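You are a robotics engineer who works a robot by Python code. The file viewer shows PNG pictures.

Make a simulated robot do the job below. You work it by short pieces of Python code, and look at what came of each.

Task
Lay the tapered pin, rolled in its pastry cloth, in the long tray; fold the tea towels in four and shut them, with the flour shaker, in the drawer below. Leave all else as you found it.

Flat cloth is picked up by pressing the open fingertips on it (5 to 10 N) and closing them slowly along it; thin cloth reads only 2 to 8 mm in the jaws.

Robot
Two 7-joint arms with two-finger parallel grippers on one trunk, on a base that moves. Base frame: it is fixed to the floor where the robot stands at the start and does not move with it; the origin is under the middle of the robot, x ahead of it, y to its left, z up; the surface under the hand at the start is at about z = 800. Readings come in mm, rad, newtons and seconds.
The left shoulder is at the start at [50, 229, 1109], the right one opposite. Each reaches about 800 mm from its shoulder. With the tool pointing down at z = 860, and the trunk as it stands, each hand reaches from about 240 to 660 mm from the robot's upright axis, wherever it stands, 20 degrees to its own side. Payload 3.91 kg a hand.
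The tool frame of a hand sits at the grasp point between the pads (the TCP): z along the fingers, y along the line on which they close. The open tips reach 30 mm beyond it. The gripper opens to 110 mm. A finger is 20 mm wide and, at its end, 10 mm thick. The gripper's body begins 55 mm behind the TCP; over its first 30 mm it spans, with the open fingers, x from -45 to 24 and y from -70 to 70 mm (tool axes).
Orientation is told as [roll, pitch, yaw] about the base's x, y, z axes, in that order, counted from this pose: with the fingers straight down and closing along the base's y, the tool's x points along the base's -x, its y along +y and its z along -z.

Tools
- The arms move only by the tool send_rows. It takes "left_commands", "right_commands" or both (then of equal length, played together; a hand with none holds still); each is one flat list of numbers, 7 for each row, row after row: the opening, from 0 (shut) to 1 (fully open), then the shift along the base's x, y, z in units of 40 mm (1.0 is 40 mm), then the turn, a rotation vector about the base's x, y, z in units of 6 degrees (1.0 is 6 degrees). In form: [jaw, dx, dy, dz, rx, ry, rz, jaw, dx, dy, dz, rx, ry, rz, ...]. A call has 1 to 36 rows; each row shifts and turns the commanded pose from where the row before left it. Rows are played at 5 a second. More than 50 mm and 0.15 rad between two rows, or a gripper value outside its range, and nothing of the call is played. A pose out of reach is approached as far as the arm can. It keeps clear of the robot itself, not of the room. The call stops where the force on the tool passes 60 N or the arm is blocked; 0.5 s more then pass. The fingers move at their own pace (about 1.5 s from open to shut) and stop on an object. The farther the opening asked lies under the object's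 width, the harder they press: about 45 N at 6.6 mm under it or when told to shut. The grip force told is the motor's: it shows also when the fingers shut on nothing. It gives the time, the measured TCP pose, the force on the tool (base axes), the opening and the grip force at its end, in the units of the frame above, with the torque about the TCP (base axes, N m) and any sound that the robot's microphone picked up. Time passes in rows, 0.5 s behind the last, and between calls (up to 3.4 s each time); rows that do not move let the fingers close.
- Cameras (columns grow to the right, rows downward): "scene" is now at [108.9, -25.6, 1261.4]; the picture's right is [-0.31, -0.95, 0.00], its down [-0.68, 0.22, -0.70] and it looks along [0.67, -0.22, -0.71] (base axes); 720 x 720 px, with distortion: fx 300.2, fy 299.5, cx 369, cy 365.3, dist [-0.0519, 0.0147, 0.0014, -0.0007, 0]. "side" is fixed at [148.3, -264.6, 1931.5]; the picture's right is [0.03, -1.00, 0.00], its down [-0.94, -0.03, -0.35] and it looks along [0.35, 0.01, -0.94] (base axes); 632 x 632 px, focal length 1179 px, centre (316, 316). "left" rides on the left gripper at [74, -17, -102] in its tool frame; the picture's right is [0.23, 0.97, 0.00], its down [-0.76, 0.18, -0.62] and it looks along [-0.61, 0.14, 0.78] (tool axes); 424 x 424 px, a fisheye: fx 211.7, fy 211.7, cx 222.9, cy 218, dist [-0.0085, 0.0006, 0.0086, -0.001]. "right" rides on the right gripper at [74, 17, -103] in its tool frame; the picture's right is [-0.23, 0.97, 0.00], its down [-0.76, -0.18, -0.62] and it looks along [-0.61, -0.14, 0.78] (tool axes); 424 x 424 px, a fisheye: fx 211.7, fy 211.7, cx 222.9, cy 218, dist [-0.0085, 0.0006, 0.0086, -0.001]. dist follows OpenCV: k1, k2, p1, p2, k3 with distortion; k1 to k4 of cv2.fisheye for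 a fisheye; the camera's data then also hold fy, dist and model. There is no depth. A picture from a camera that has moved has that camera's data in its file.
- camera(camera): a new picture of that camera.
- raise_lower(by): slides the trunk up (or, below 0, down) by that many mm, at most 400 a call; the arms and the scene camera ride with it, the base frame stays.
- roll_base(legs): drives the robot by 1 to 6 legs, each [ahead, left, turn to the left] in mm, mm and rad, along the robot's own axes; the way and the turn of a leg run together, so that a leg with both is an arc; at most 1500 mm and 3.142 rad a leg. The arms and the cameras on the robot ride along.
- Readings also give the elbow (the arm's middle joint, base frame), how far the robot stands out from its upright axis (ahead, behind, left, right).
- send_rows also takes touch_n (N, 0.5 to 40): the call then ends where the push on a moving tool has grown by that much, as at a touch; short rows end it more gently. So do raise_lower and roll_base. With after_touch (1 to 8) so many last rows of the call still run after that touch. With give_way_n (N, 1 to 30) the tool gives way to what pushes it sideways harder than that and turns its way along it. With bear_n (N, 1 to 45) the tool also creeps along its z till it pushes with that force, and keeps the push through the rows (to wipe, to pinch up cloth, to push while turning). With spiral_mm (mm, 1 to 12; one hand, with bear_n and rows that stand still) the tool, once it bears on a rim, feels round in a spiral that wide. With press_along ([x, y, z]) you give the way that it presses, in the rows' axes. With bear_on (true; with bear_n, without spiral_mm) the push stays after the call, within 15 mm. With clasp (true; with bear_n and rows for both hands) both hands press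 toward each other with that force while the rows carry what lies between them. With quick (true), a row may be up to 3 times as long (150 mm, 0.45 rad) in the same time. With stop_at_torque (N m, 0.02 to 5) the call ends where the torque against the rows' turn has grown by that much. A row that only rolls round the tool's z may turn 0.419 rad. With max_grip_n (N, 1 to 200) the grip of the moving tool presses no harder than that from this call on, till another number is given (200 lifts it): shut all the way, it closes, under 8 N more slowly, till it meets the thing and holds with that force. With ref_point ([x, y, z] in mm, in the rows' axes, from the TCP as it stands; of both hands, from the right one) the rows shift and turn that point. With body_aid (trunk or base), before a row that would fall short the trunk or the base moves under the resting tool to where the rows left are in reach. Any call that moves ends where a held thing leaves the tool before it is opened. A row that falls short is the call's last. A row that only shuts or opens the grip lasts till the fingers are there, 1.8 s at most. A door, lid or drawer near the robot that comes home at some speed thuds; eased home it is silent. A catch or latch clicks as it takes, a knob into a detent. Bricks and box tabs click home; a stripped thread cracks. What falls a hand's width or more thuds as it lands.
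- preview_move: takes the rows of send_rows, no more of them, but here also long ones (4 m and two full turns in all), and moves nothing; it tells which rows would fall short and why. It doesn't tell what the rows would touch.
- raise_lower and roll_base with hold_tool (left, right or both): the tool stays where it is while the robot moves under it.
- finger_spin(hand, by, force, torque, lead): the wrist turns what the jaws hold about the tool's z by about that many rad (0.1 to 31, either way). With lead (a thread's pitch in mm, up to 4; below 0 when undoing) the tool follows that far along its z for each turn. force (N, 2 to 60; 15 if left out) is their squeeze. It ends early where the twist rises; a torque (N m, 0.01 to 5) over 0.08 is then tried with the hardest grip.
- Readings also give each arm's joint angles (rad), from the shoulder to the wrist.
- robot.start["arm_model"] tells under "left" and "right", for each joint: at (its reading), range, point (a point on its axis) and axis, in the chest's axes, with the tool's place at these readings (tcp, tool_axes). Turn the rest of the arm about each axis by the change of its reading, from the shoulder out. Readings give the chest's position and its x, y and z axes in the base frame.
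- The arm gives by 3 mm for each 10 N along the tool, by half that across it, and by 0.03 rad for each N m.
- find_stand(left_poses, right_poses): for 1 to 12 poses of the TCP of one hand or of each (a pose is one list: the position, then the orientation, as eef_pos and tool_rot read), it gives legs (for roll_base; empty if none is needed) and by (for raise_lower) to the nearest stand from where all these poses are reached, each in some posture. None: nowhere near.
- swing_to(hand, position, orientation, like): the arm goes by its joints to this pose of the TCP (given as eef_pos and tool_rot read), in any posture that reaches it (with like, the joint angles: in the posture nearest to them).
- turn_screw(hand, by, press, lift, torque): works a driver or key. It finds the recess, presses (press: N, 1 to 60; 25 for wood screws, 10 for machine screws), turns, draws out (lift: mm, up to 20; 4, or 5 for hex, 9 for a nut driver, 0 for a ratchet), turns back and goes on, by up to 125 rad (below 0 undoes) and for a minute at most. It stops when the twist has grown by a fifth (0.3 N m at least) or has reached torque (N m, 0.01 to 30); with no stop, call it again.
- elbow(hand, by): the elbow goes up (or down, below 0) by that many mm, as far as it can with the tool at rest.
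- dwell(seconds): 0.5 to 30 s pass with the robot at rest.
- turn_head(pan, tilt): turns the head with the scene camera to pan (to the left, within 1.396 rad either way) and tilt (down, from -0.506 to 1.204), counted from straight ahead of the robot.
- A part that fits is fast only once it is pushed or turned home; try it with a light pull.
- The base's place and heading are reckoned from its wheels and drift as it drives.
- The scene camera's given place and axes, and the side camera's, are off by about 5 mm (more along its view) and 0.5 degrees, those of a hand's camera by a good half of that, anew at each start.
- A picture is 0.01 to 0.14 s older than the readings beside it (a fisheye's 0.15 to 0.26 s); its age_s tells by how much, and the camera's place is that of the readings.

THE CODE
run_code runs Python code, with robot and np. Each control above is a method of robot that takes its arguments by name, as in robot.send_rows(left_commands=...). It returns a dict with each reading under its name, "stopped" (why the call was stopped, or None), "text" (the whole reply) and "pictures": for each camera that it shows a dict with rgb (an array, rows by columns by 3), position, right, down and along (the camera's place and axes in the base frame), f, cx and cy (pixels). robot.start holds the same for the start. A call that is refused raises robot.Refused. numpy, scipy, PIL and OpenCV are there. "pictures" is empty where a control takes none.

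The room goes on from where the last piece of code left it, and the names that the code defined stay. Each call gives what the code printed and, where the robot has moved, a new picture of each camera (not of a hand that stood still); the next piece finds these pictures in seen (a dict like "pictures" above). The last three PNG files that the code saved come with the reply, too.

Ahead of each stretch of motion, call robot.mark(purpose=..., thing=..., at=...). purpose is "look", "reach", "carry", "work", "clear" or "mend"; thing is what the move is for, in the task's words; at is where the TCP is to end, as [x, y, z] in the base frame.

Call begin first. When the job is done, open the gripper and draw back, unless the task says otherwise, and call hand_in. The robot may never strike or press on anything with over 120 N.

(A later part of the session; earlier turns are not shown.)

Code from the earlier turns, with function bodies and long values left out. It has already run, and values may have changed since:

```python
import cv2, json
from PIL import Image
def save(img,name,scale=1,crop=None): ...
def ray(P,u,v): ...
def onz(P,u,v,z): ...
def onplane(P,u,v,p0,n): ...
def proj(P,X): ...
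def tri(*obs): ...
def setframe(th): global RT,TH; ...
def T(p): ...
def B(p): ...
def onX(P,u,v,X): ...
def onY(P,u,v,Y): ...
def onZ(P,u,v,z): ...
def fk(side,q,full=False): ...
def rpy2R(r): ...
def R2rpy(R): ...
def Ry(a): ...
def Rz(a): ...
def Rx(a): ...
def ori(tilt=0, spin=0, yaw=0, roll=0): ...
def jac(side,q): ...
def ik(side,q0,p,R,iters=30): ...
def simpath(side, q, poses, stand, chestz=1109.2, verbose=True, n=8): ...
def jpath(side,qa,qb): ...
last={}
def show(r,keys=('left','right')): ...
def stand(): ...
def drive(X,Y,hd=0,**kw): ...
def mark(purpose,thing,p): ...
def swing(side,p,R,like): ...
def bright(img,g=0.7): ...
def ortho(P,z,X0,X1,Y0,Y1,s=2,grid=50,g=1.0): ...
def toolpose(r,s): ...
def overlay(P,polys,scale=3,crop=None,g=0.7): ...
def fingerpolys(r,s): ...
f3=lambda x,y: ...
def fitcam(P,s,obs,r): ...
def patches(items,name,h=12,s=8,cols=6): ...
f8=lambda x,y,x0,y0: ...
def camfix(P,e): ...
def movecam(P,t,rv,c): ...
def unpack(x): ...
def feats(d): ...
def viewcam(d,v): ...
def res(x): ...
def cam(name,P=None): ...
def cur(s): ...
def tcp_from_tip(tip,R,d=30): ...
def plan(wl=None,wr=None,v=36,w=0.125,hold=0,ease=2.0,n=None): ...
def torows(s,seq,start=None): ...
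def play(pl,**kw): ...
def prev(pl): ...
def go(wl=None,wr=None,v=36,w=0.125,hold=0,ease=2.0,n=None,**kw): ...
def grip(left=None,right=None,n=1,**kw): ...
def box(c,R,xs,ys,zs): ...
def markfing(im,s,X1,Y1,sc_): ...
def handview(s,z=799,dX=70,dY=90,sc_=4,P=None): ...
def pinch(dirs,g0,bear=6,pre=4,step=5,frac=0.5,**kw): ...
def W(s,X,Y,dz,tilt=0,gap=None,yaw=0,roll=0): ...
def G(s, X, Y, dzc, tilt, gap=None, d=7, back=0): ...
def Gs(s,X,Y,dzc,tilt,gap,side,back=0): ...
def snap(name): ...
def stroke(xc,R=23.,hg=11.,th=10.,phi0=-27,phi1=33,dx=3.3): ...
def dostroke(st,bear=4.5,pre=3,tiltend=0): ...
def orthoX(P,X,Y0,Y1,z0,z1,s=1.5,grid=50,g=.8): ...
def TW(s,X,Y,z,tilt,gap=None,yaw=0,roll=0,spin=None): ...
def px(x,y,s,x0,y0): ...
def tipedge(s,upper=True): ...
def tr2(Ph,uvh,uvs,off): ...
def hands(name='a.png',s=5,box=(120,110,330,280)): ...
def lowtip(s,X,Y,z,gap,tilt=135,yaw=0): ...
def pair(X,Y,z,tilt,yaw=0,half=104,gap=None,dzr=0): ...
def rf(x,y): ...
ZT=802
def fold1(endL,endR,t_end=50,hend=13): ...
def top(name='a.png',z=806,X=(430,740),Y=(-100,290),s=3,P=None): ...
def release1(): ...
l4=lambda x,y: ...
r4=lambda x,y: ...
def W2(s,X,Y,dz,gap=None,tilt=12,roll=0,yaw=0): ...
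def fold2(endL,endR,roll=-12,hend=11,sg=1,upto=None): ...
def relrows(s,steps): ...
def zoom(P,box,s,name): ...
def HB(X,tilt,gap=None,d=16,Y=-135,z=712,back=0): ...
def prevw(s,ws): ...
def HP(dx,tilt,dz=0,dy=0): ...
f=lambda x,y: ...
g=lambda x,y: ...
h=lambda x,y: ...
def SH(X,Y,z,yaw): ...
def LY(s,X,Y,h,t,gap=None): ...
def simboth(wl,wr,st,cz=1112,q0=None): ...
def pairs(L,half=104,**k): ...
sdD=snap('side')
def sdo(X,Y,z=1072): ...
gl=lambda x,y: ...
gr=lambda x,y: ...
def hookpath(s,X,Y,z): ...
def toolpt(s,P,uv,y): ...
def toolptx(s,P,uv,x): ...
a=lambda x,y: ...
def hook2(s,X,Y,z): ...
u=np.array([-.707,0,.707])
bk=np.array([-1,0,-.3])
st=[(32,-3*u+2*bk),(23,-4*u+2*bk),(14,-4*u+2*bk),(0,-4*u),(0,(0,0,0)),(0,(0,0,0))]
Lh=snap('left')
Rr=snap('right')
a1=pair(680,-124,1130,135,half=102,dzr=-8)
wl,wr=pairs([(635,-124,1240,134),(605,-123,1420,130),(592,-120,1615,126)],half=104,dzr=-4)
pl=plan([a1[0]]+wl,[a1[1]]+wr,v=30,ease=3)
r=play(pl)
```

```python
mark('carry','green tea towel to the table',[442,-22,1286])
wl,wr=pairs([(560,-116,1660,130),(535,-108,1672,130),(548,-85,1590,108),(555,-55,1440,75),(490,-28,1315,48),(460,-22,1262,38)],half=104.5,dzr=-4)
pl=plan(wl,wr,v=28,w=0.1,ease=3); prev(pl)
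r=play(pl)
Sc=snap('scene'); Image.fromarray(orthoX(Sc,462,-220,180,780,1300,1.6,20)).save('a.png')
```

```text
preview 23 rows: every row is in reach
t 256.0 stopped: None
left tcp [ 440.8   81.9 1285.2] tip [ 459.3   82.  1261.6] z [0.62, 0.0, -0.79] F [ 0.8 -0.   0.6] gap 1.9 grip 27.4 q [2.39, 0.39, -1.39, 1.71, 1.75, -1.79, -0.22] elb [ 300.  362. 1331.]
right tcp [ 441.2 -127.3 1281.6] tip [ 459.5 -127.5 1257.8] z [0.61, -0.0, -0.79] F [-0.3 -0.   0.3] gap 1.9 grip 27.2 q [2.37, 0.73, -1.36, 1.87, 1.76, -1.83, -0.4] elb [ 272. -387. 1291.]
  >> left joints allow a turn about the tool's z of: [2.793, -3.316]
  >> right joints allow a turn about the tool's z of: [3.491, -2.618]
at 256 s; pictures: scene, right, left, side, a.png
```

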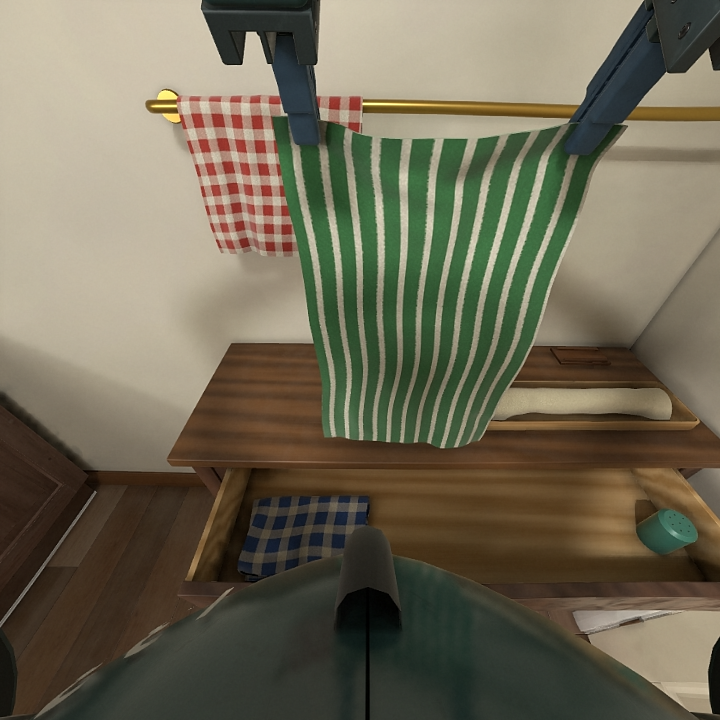

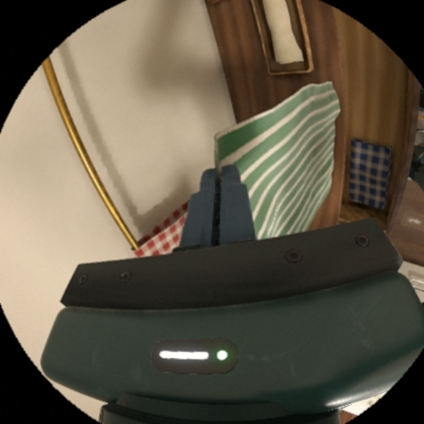

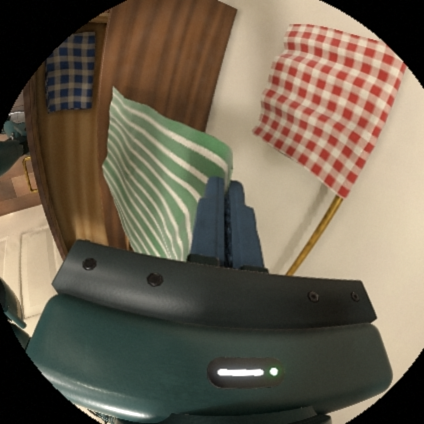

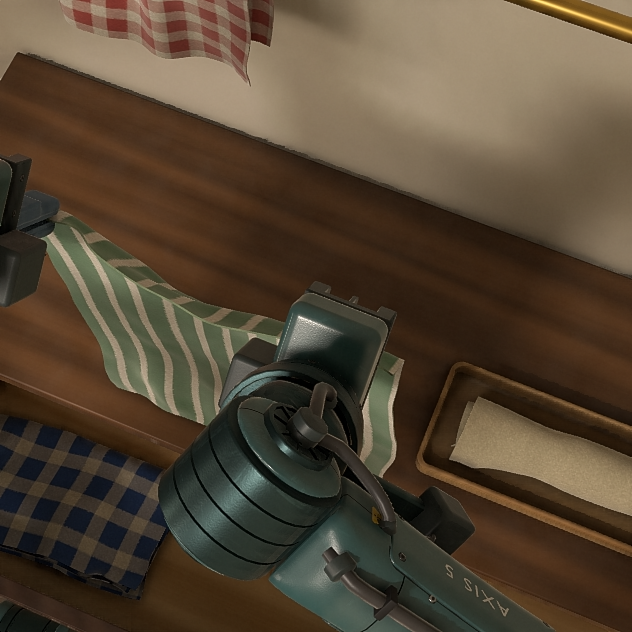

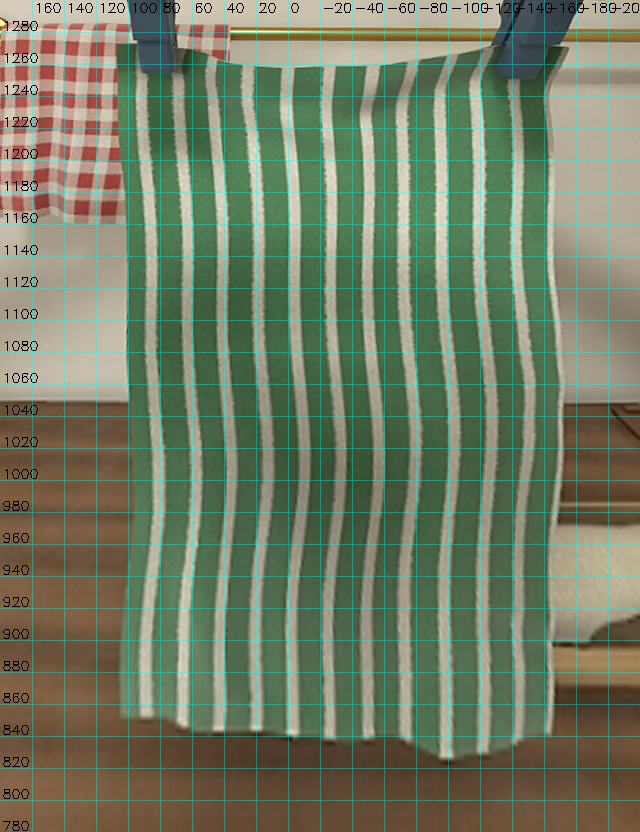

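```python
Sd=snap('side'); Sc=snap('scene')
zoom(Sd,(80,330,420,500),4,'a.png'); zoom(Sc,(310,410,500,460),7,'b.png')
for uv,uv2 in(((108,378),(324,437)),((392,466),(479,441))):
    X,e=tri((Sd,*uv),(Sc,*uv2)); print(T(X).round(1),e)
```

```text
[473.3 113.1 836.8] [5.5, 5.5]
[ 499.9 -174.   795.8] [9.7, 9.7]
at 258 s; pictures: a.png, b.png
```

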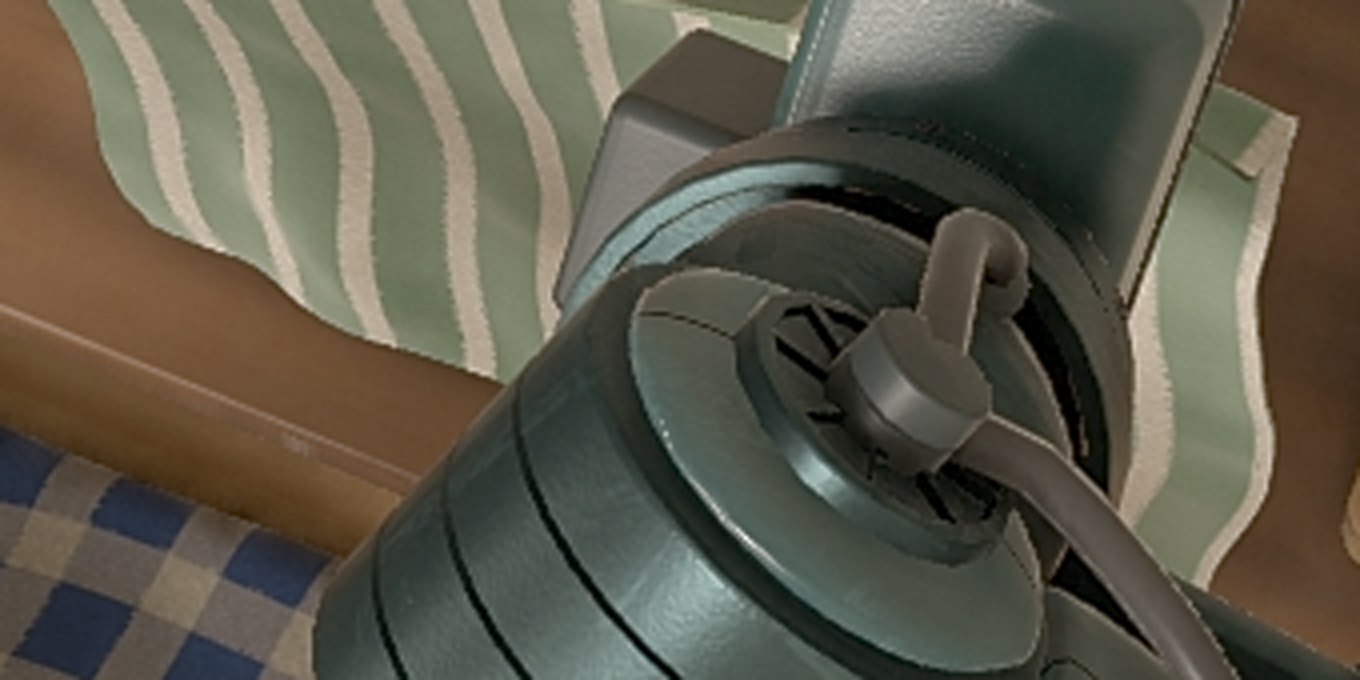

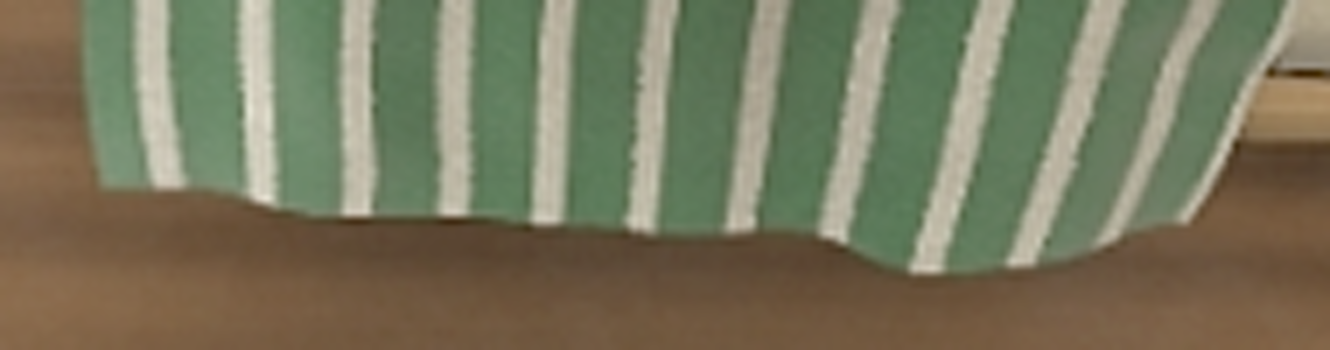

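```python
for sd,sc in(((152,224),(100,186)),((212,250),(168,187)),((297,302),(263,203)),((380,343),(357,215)),((482,376),(455,215))):
    X,e=tri((Sd,*px(*sd,4,80,330)),(Sc,*px(*sc,7,310,410))); print(T(X).round(1),e)
print([onZ(Sc,*px(x,y,7,310,410),840).round().tolist() for x,y in((100,186),(545,224),(740,232),(930,273),(1020,267),(1188,222))])
```

```text
[471.2 107.  838.5] [0.9, 0.9]
[470.5  90.2 839.5] [0.6, 0.6]
[466.8  66.3 838.1] [0.8, 0.8]
[465.3  43.5 835.7] [0.3, 0.3]
[468.3  18.8 831.2] [0.8, 0.8]
[[471.0, 108.0, 840.0], [460.0, -2.0, 840.0], [458.0, -50.0, 840.0], [447.0, -94.0, 840.0], [448.0, -116.0, 840.0], [461.0, -161.0, 840.0]]
at 258 s; pictures: none, as the robot has not moved
```

```python
mark('work','lay out green tea towel for the first fold',[668,-22,1020])
wl,wr=pairs([(X,-22,ZT+h,t) for X,h,t in((465,440,38),(469,420,38),(497,400,39),(587,314,43),(672,228,47),(689,199,48))],half=104.5,dzr=-4)
r=go(wl,wr,v=16,ease=2)
Sd=snap('side'); Sc=snap('scene')
top('a.png',804,(420,740),(-200,150),3,Sd); Image.fromarray(ortho(Sc,804,420,740,-200,150,3,grid=20,g=.85)).save('b.png')
```

```text
t 263.3 stopped: None
left tcp [ 667.7   82.4 1021.2] tip [ 689.9   82.3 1001. ] z [0.74, -0.0, -0.67] F [0.8 0.3 0.8] gap 1.9 grip 27.0 q [1.83, 0.34, -1.81, 1.55, 1.0, -1.17, -0.17] elb [ 391.  349. 1187.]
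right tcp [ 667.  -125.7 1016.3] tip [ 689.5 -125.8  996.4] z [0.75, -0.0, -0.66] F [-0.6  0.1  0. ] gap 1.9 grip 27.0 q [1.76, 0.68, -1.73, 1.72, 0.92, -1.14, -0.33] elb [ 354. -373. 1158.]
  >> left joints allow a turn about the tool's z of: [2.967, -4.363]
  >> right joints allow a turn about the tool's z of: [4.712, -2.967]
at 263 s; pictures: scene, right, left, side, a.png, b.png
```

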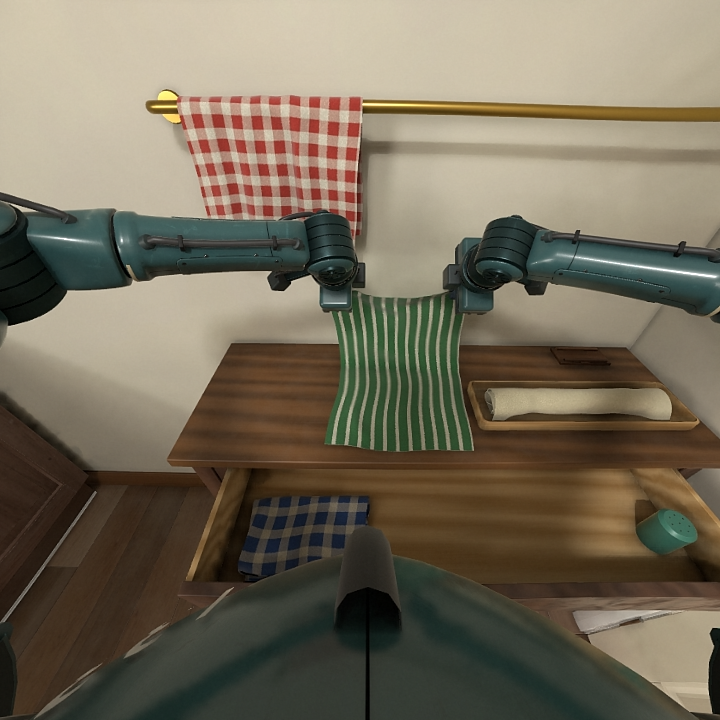

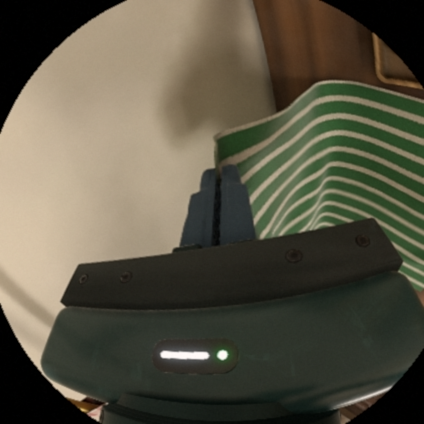

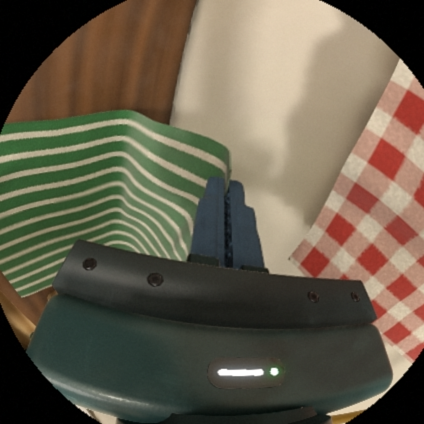

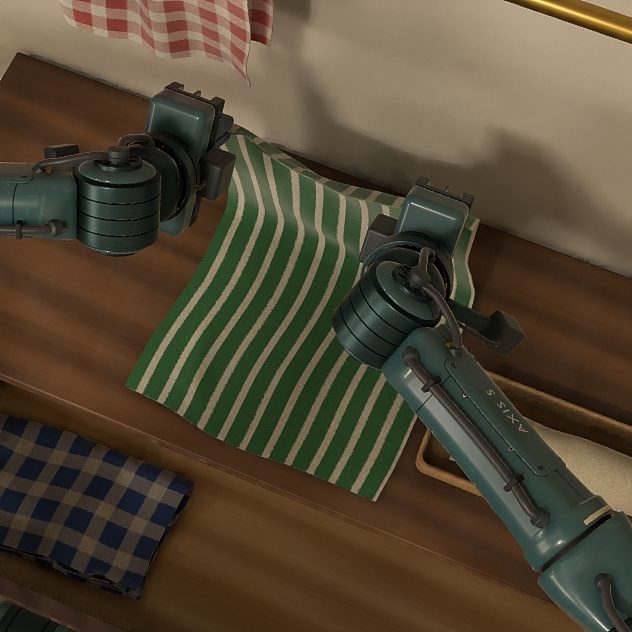

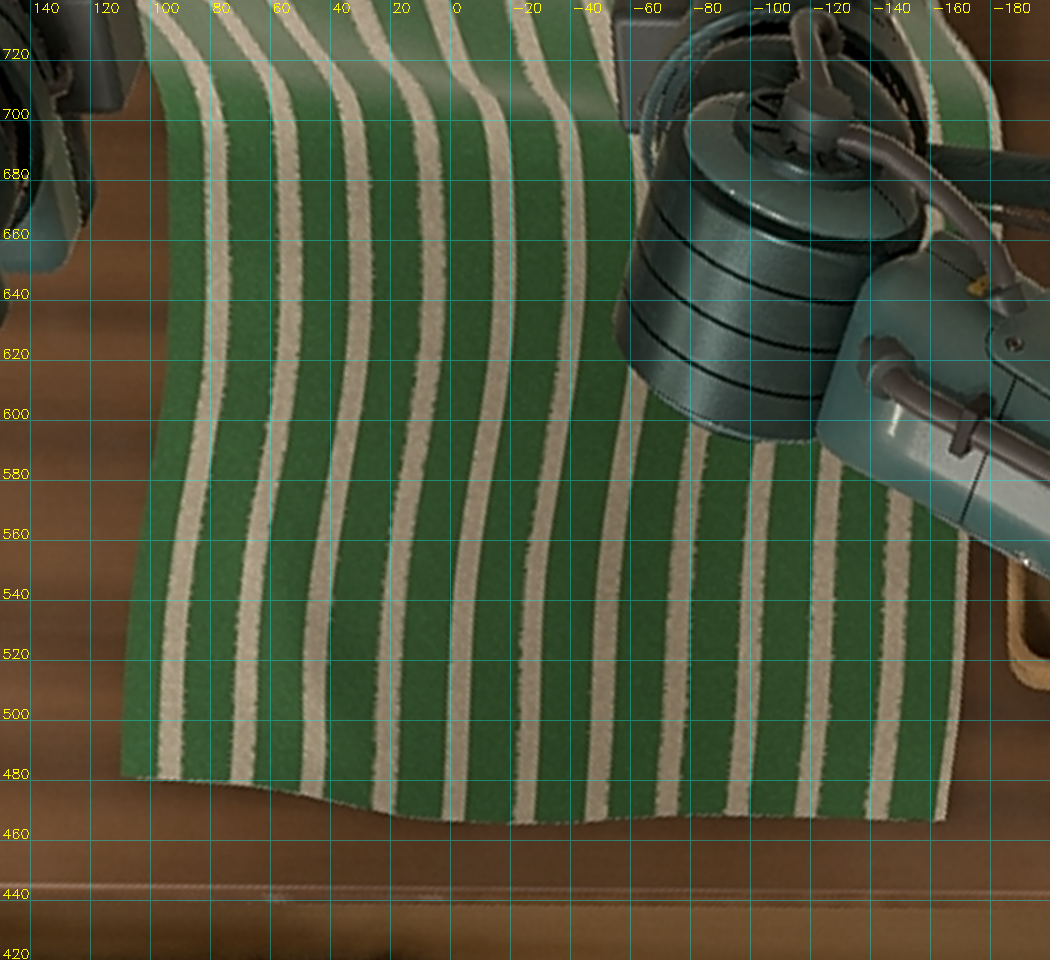

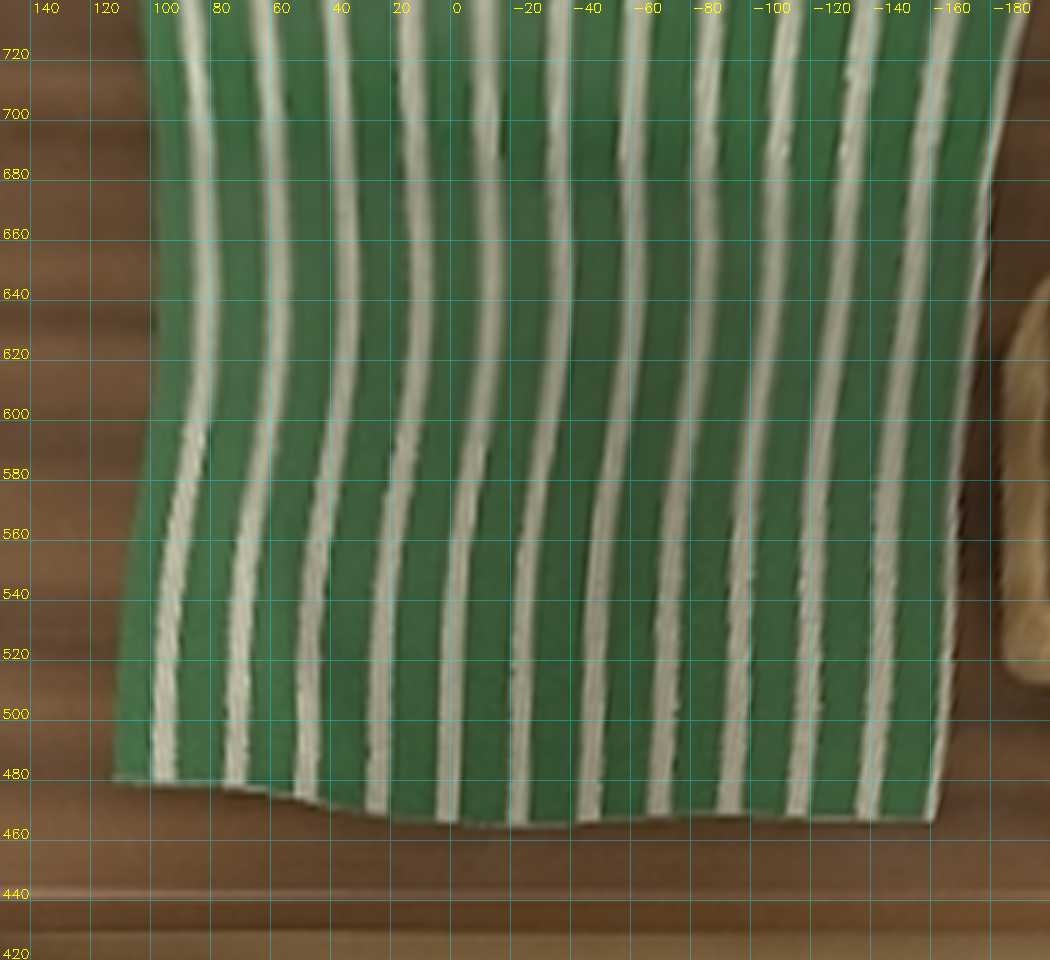

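```python
mark('work','fold green tea towel in half',[462,-24,835])
wl,wr=fold1((493,84),(476,-133))
pl=plan(wl,wr,v=16,ease=2); prev(pl)
r=play(pl)
Sd=snap('side'); Sc=snap('scene')
top('a.png',806,(420,740),(-200,150),3,Sd)
Lh=snap('left');Rr=snap('right')
Image.fromarray(np.hstack([cv2.resize(bright(P['rgb'])[70:280,120:330],None,fx=3.5,fy=3.5,interpolation=cv2.INTER_CUBIC) for P in(Lh,Rr)])).save('b.png')
```

```text
preview 20 rows: every row is in reach
t 267.7 stopped: None
left tcp [469.2  83.4 836.3] tip [492.2  83.4 817. ] z [0.77, 0.0, -0.64] F [ 0.2 -1.8  0.8] gap 1.9 grip 27.3 q [1.51, 0.32, -2.09, 2.15, 0.4, -1.56, 0.53] elb [ 400.  345. 1084.]
right tcp [ 453.  -132.9  832.3] tip [ 475.9 -132.8  812.9] z [0.76, 0.0, -0.65] F [0.  2.2 0.1] gap 1.9 grip 26.7 q [1.33, 0.86, -2.02, 2.38, 0.11, -1.43, 0.28] elb [ 312. -418. 1054.]
  >> left joints allow a turn about the tool's z of: [4.014, -3.84]
  >> right joints allow a turn about the tool's z of: [4.363, -3.665]
at 268 s; pictures: scene, right, left, side, a.png, b.png
```

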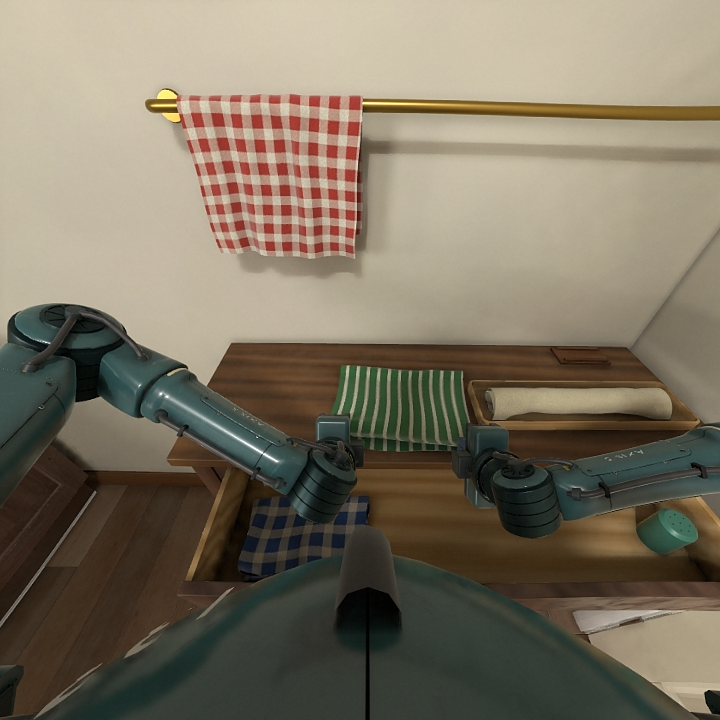

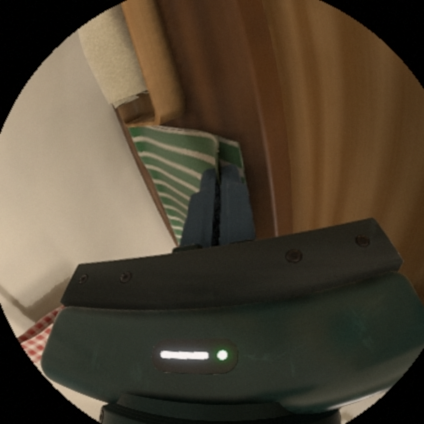

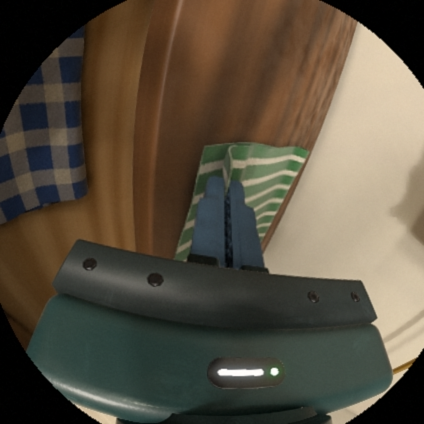

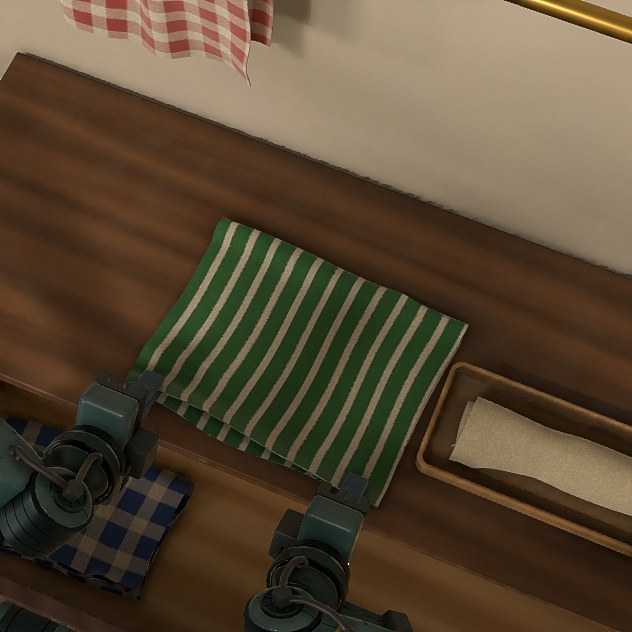

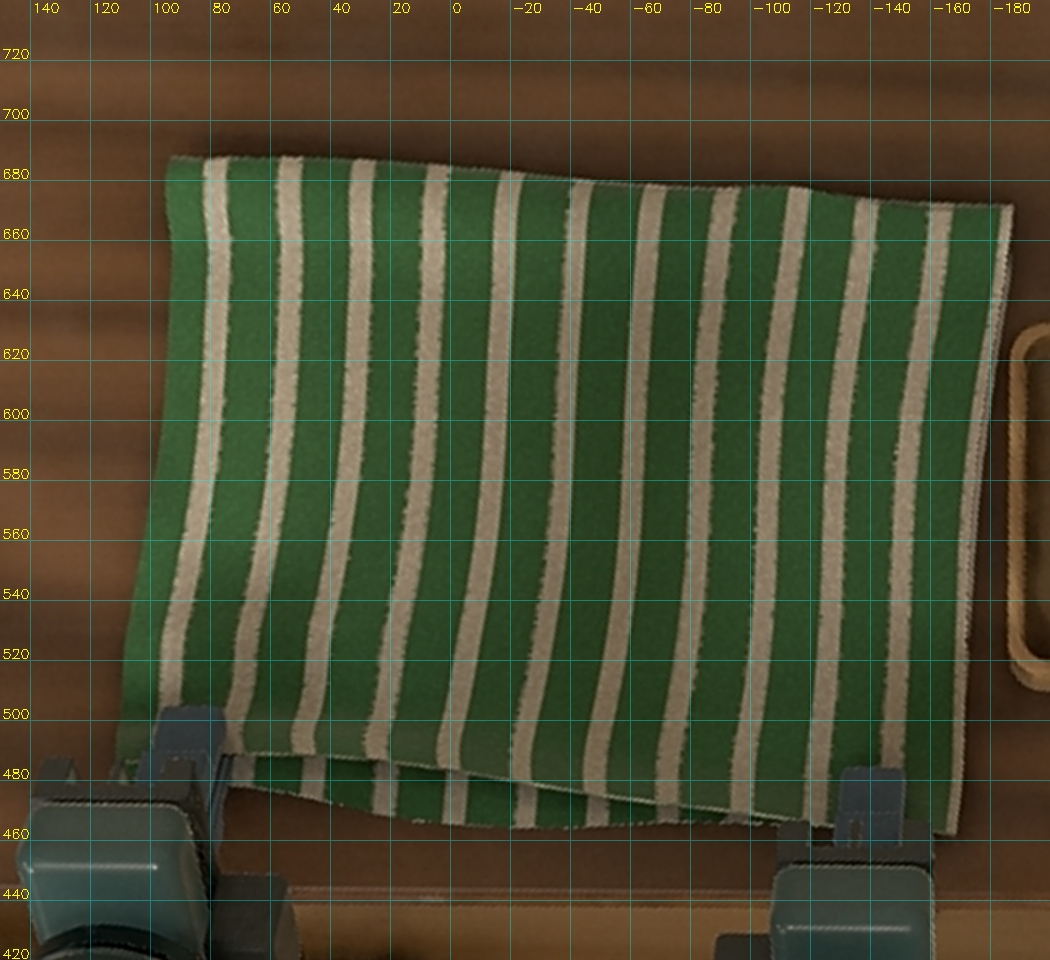

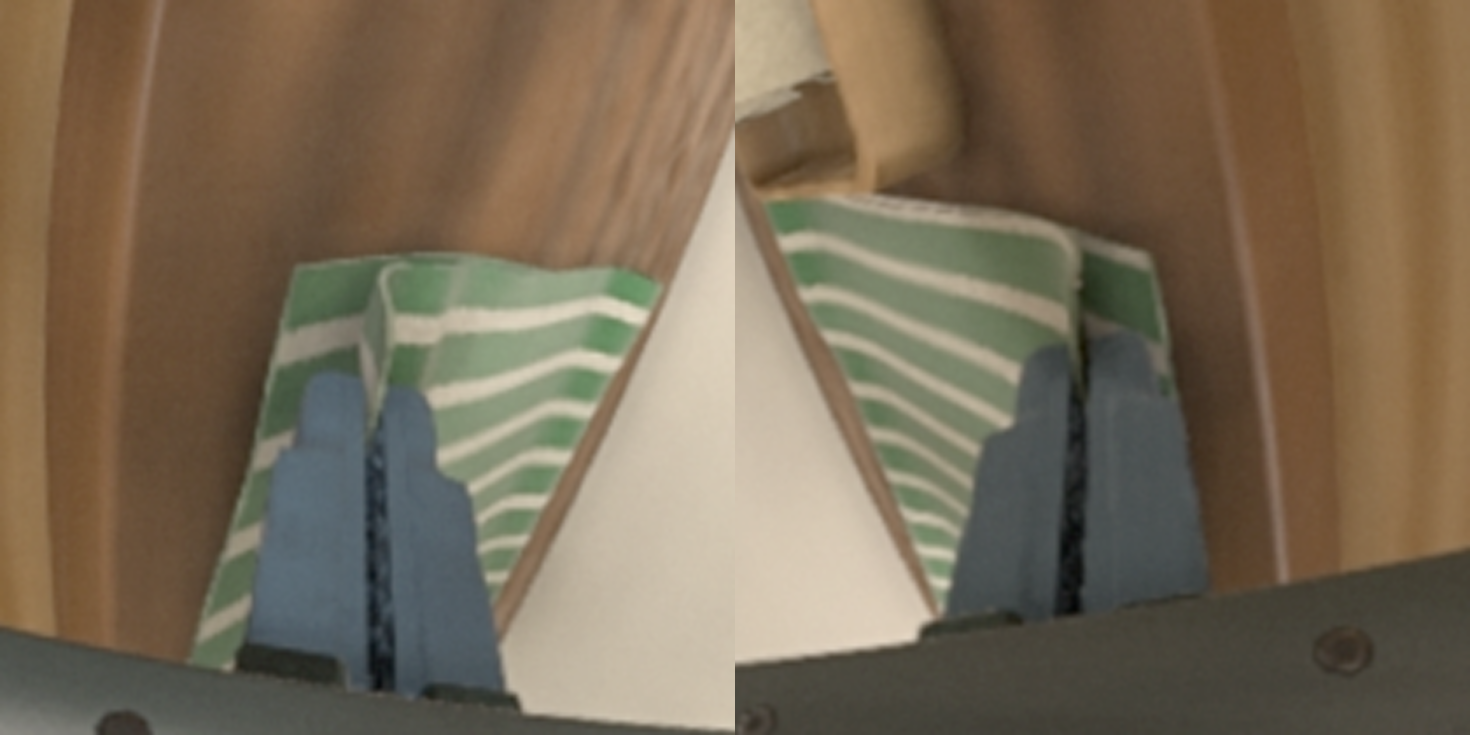

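```python
mark('clear','green tea towel hem',[445,-24,850])
out=[]
for s in('left','right'):
    p,R=cur(s); up=np.array([-R[2,2],0,R[0,2]]); up=up*np.sign(up[2])
    out.append([(p+np.array([-3,0,0]),R,0),(p+np.array([-3,0,0])+9*up,R,20)])
r=go(out[0],out[1],n=3,ease=.1,hold=1)
tl=cur('left')[0]+30*cur('left')[1][:,2]; tr_=cur('right')[0]+30*cur('right')[1][:,2]
wl=[TW('left',tl[0]-24,tl[1],tl[2]+10,44,24),TW('left',tl[0]-36,tl[1],tl[2]+38,30,34),TW('left',475,90,868,22,35,spin=-55),TW('left',495,93,852,17,35,spin=-12),W2('left',502,93,26,35,17)]
wr=[TW('right',tr_[0]-24,tr_[1],tr_[2]+10,43,24),TW('right',tr_[0]-34,tr_[1],tr_[2]+38,26,34),TW('right',560,-60,885,18,35,spin=50),TW('right',660,55,862,17,35,spin=8),W2('right',665,86,26,35,17)]
pl=plan(wl,wr,v=26,w=0.13,ease=2); prev(pl); q=simboth(wl,wr,stand())
```

```text
t 269.1 stopped: None
left tcp [472.7  84.3 843. ] tip [495.7  84.4 823.7] z [0.77, 0.0, -0.64] F [0.6 0.1 0.8] gap 20.0 grip 0.0 q [1.52, 0.33, -2.08, 2.15, 0.41, -1.55, 0.52] elb [ 399.  348. 1090.]
right tcp [ 455.8 -133.   838.8] tip [ 478.6 -133.   819.4] z [0.76, 0.0, -0.65] F [-0.4 -0.3  0.2] gap 20.0 grip 0.0 q [1.36, 0.86, -2.02, 2.38, 0.13, -1.43, 0.27] elb [ 313. -417. 1060.]
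  >> left joints allow a turn about the tool's z of: [4.189, -3.84]
  >> right joints allow a turn about the tool's z of: [4.363, -3.665]
preview 19 rows: every row is in reach
left
[451.  84. 855.] q [1.53, 0.36, -2.0, 2.23, 0.55, -1.58, 0.48] err 0.0 jump 0.02 elbow [ 402.  356. 1092.] wrist [319.  84. 992.]
[445.  84. 888.] q [1.61, 0.42, -1.83, 2.21, 0.94, -1.49, 0.3] err 0.0 jump 0.05 elbow [ 396.  374. 1119.] wrist [ 350.   84. 1052.]
[464.  90. 896.] q [1.55, 0.48, -1.69, 2.1, 1.11, -1.5, 0.7] err 0.0 jump 0.05 elbow [ 390.  389. 1104.] wrist [ 393.   90. 1072.]
[486.  93. 881.] q [1.46, 0.48, -1.61, 1.97, 1.14, -1.5, 1.3] err 0.0 jump 0.08 elbow [ 388.  390. 1079.] wrist [ 431.   93. 1062.]
[493.  93. 859.] q [1.41, 0.47, -1.63, 1.93, 1.1, -1.47, 1.49] err 0.0 jump 0.02 elbow [ 387.  388. 1066.] wrist [ 438.   93. 1040.]
right
[ 434. -133.  851.] q [1.37, 0.9, -1.94, 2.46, 0.32, -1.46, 0.2] err 0.0 jump 0.02 elbow [ 308. -424. 1064.] wrist [ 305. -133.  990.]
[ 431. -133.  884.] q [1.52, 0.92, -1.76, 2.41, 0.92, -1.42, -0.0] err 0.0 jump 0.08 elbow [ 309. -428. 1098.] wrist [ 348. -133. 1055.]
[551. -60. 914.] q [1.52, 0.55, -1.57, 1.81, 1.23, -1.46, 0.4] err 0.0 jump 0.08 elbow [ 380. -339. 1099.] wrist [ 492.  -60. 1094.]
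[651.  55. 891.] q [1.46, 0.04, -1.52, 1.03, 1.2, -1.39, 0.87] err 0.0 jump 0.13 elbow [ 414. -185. 1079.] wrist [ 596.   55. 1072.]
[656.  86. 854.] q [1.4, -0.1, -1.54, 0.84, 1.17, -1.32, 0.98] err 0.0 jump 0.03 elbow [ 408. -143. 1062.] wrist [ 601.   86. 1036.]
at 269 s; pictures: scene, right, left, side
```

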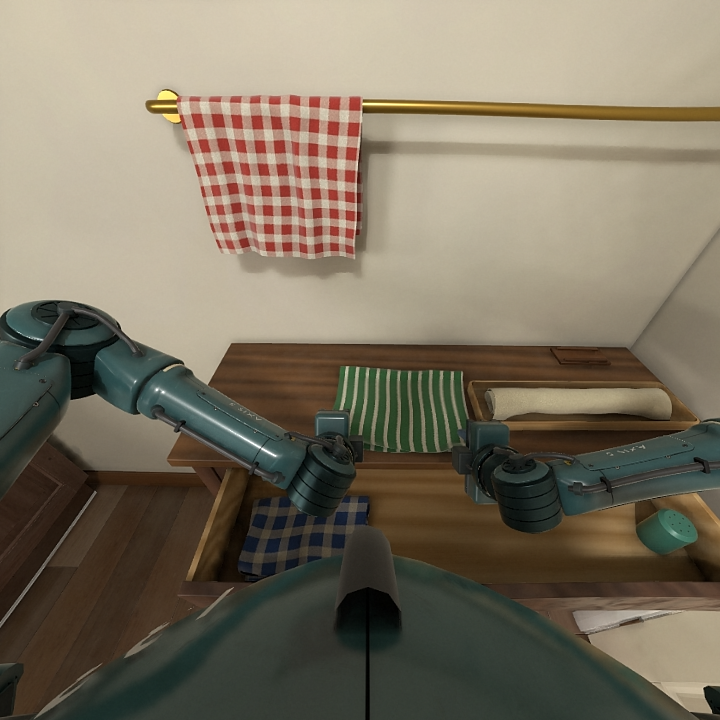

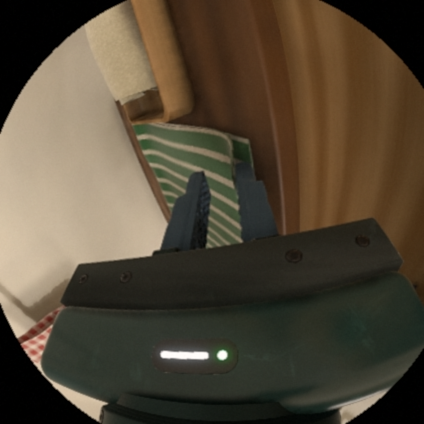

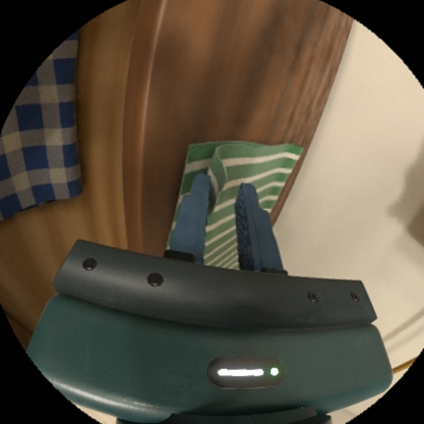

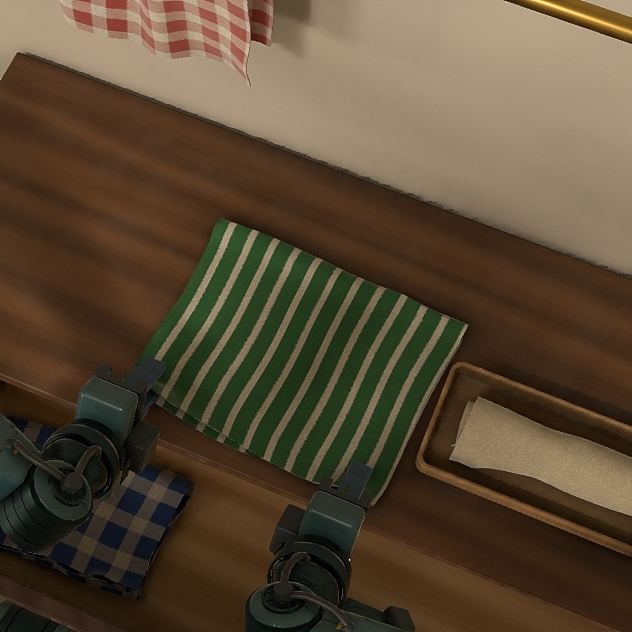

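```python
mark('reach','green tea towel, left edge',[575,90,856])
pl=plan(wl,wr,v=24,w=0.12,ease=3)
r=play(pl)
Lh=snap('left');Rr=snap('right'); Sd=snap('side')
Image.fromarray(np.hstack([handview('left',804,55,70,5),handview('right',800,55,70,5)])).save('a.png')
top('b.png',806,(420,740),(-200,150),3,Sd)
```

```text
t 273.8 stopped: None
left tcp [493.1  92.8 859. ] tip [501.9  92.9 830.3] z [0.29, 0.0, -0.96] F [ 0.4 -0.   0.7] gap 34.0 grip 0.1 q [1.38, 0.47, -1.59, 1.92, 1.07, -1.49, 1.47] elb [ 381.  387. 1058.]
right tcp [656.4  86.  853.5] tip [665.1  85.8 824.8] z [0.29, -0.01, -0.96] F [ 0.3 -0.4  0.2] gap 34.0 grip 0.1 q [1.42, -0.11, -1.57, 0.8, 1.2, -1.31, 0.97] elb [ 405. -139. 1067.]
  >> left joints allow a turn about the tool's z of: [4.712, -2.094]
  >> right joints allow a turn about the tool's z of: [2.094, -4.014]
  >> the trunk leant on something, up to 20 N
at 274 s; pictures: scene, right, left, side, a.png, b.png
```

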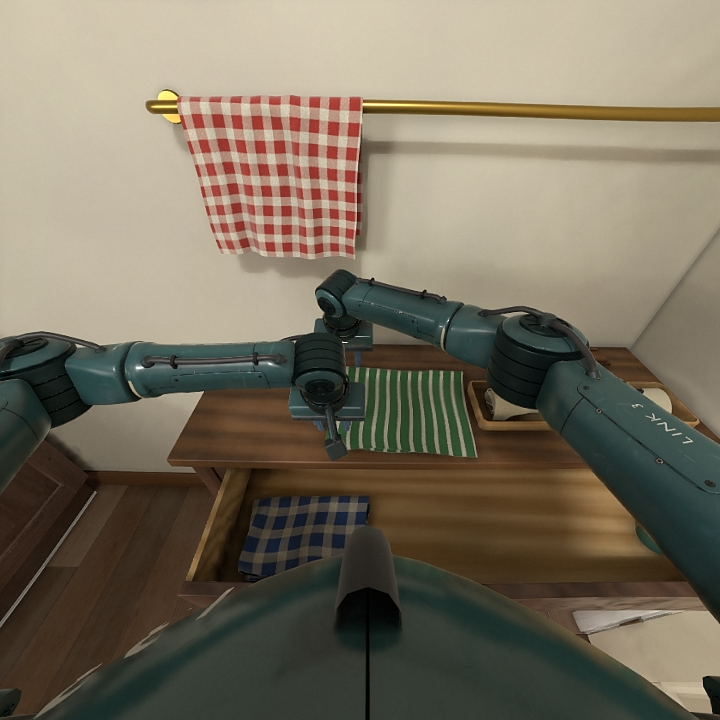

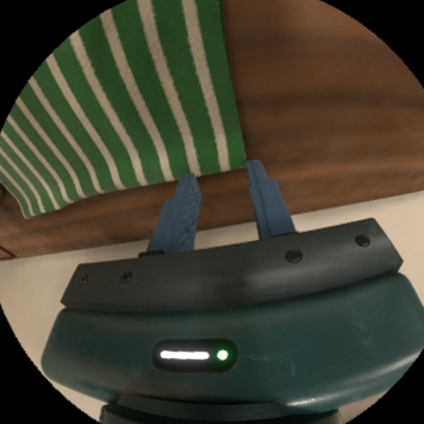

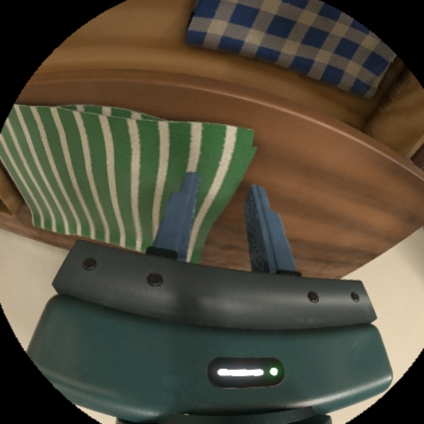

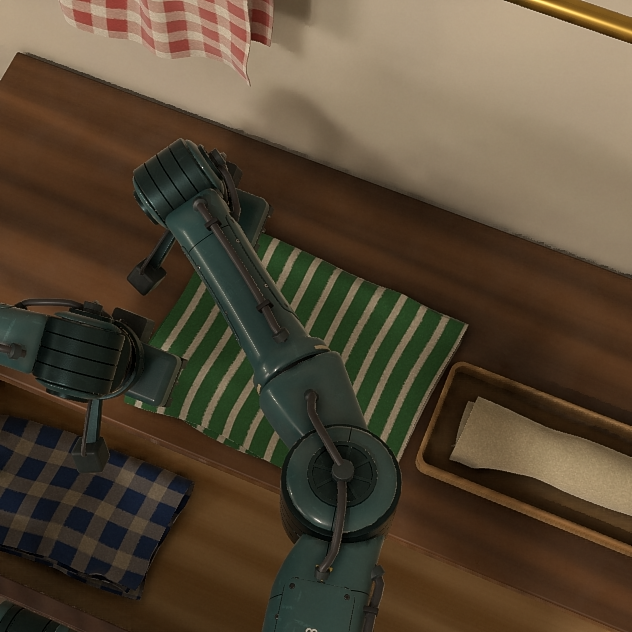

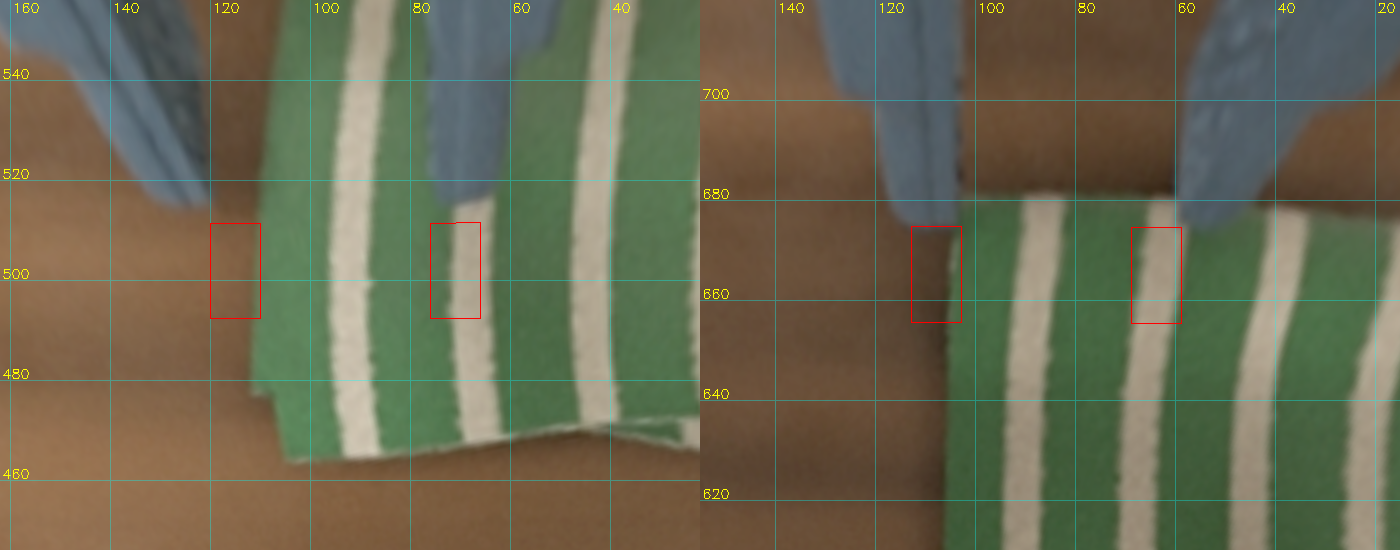

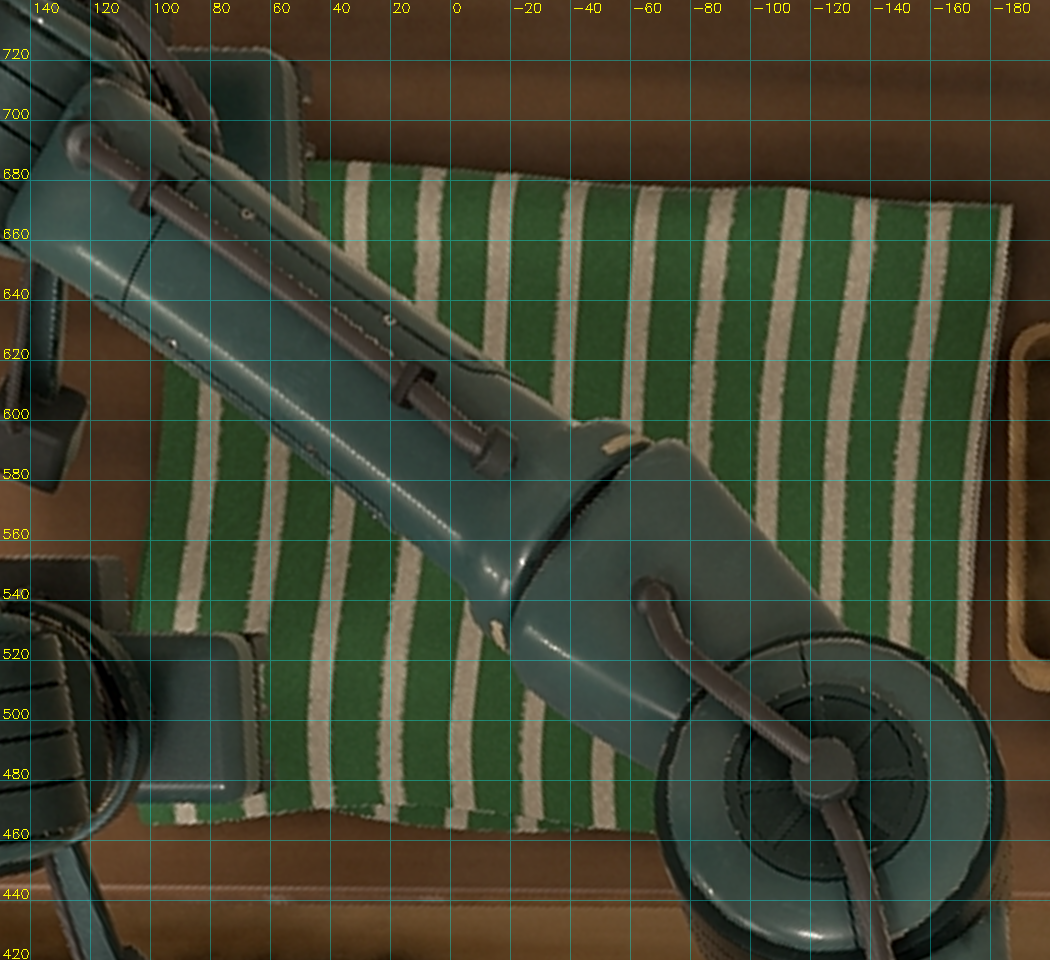

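```python
print(r['text'])
print(stand(), T(last['chest position']))
Sc=snap('scene')
print('front inner now',onZ(Sc,250,582.5,770).round(1))
zoom(Sd,(0,400,260,632),4,'a.png'); zoom(Sc,(150,480,560,720),3,'b.png'); zoom(sdD,(0,400,260,632),4,'c.png')
```

```text
time: 273.8
left_eef_pos: [494.7, -84.0, 859.0]
left_tool_rot: [0.002, -0.298, -0.354]
left_ft_force: [0.4, -0.2, 0.7]
left_ft_torque: [0.01, 0.08, -0.01]
left_finger_gap: 34.0
left_finger_force: 0.1
left_joint angles: [1.375, 0.471, -1.593, 1.916, 1.072, -1.494, 1.466]
left_elbow: [492.0, 230.9, 1058.2]
right_eef_pos: [645.5, -147.1, 853.5]
right_tool_rot: [-0.005, -0.293, -0.359]
right_ft_force: [0.1, -0.5, 0.2]
right_ft_torque: [0.08, -0.01, 0.04]
right_finger_gap: 34.0
right_finger_force: 0.1
right_joint angles: [1.415, -0.112, -1.571, 0.801, 1.203, -1.309, 0.974]
right_elbow: [331.9, -271.1, 1067.1]
left joints allow a turn about the tool's z of: [4.712, -2.094]
right joints allow a turn about the tool's z of: [2.094, -4.014]
the trunk leant on something, up to 20 N
trunk travel left (down, up): [-334.0, 169.0]
robot x, y, heading: [64.4, 13.9, -0.354]
stands out: [630.0, 300.0, 410.0, 300.0]
chest position: [61.4, 13.4, 1114.2]
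chest axes: [[0.9396, -0.3424, 0.0], [0.3424, 0.9396, -0.0001], [0.0, 0.0001, 1.0]]
head pan, tilt: [0.0, 0.723]
(np.float64(55.57764183213796), np.float64(35.379312152423054), np.float64(0.017294052368858757)) [  52.9   33.9 1114.2]
front inner now [268.9 197.2 770. ]
at 274 s; pictures: a.png, b.png, c.png
```

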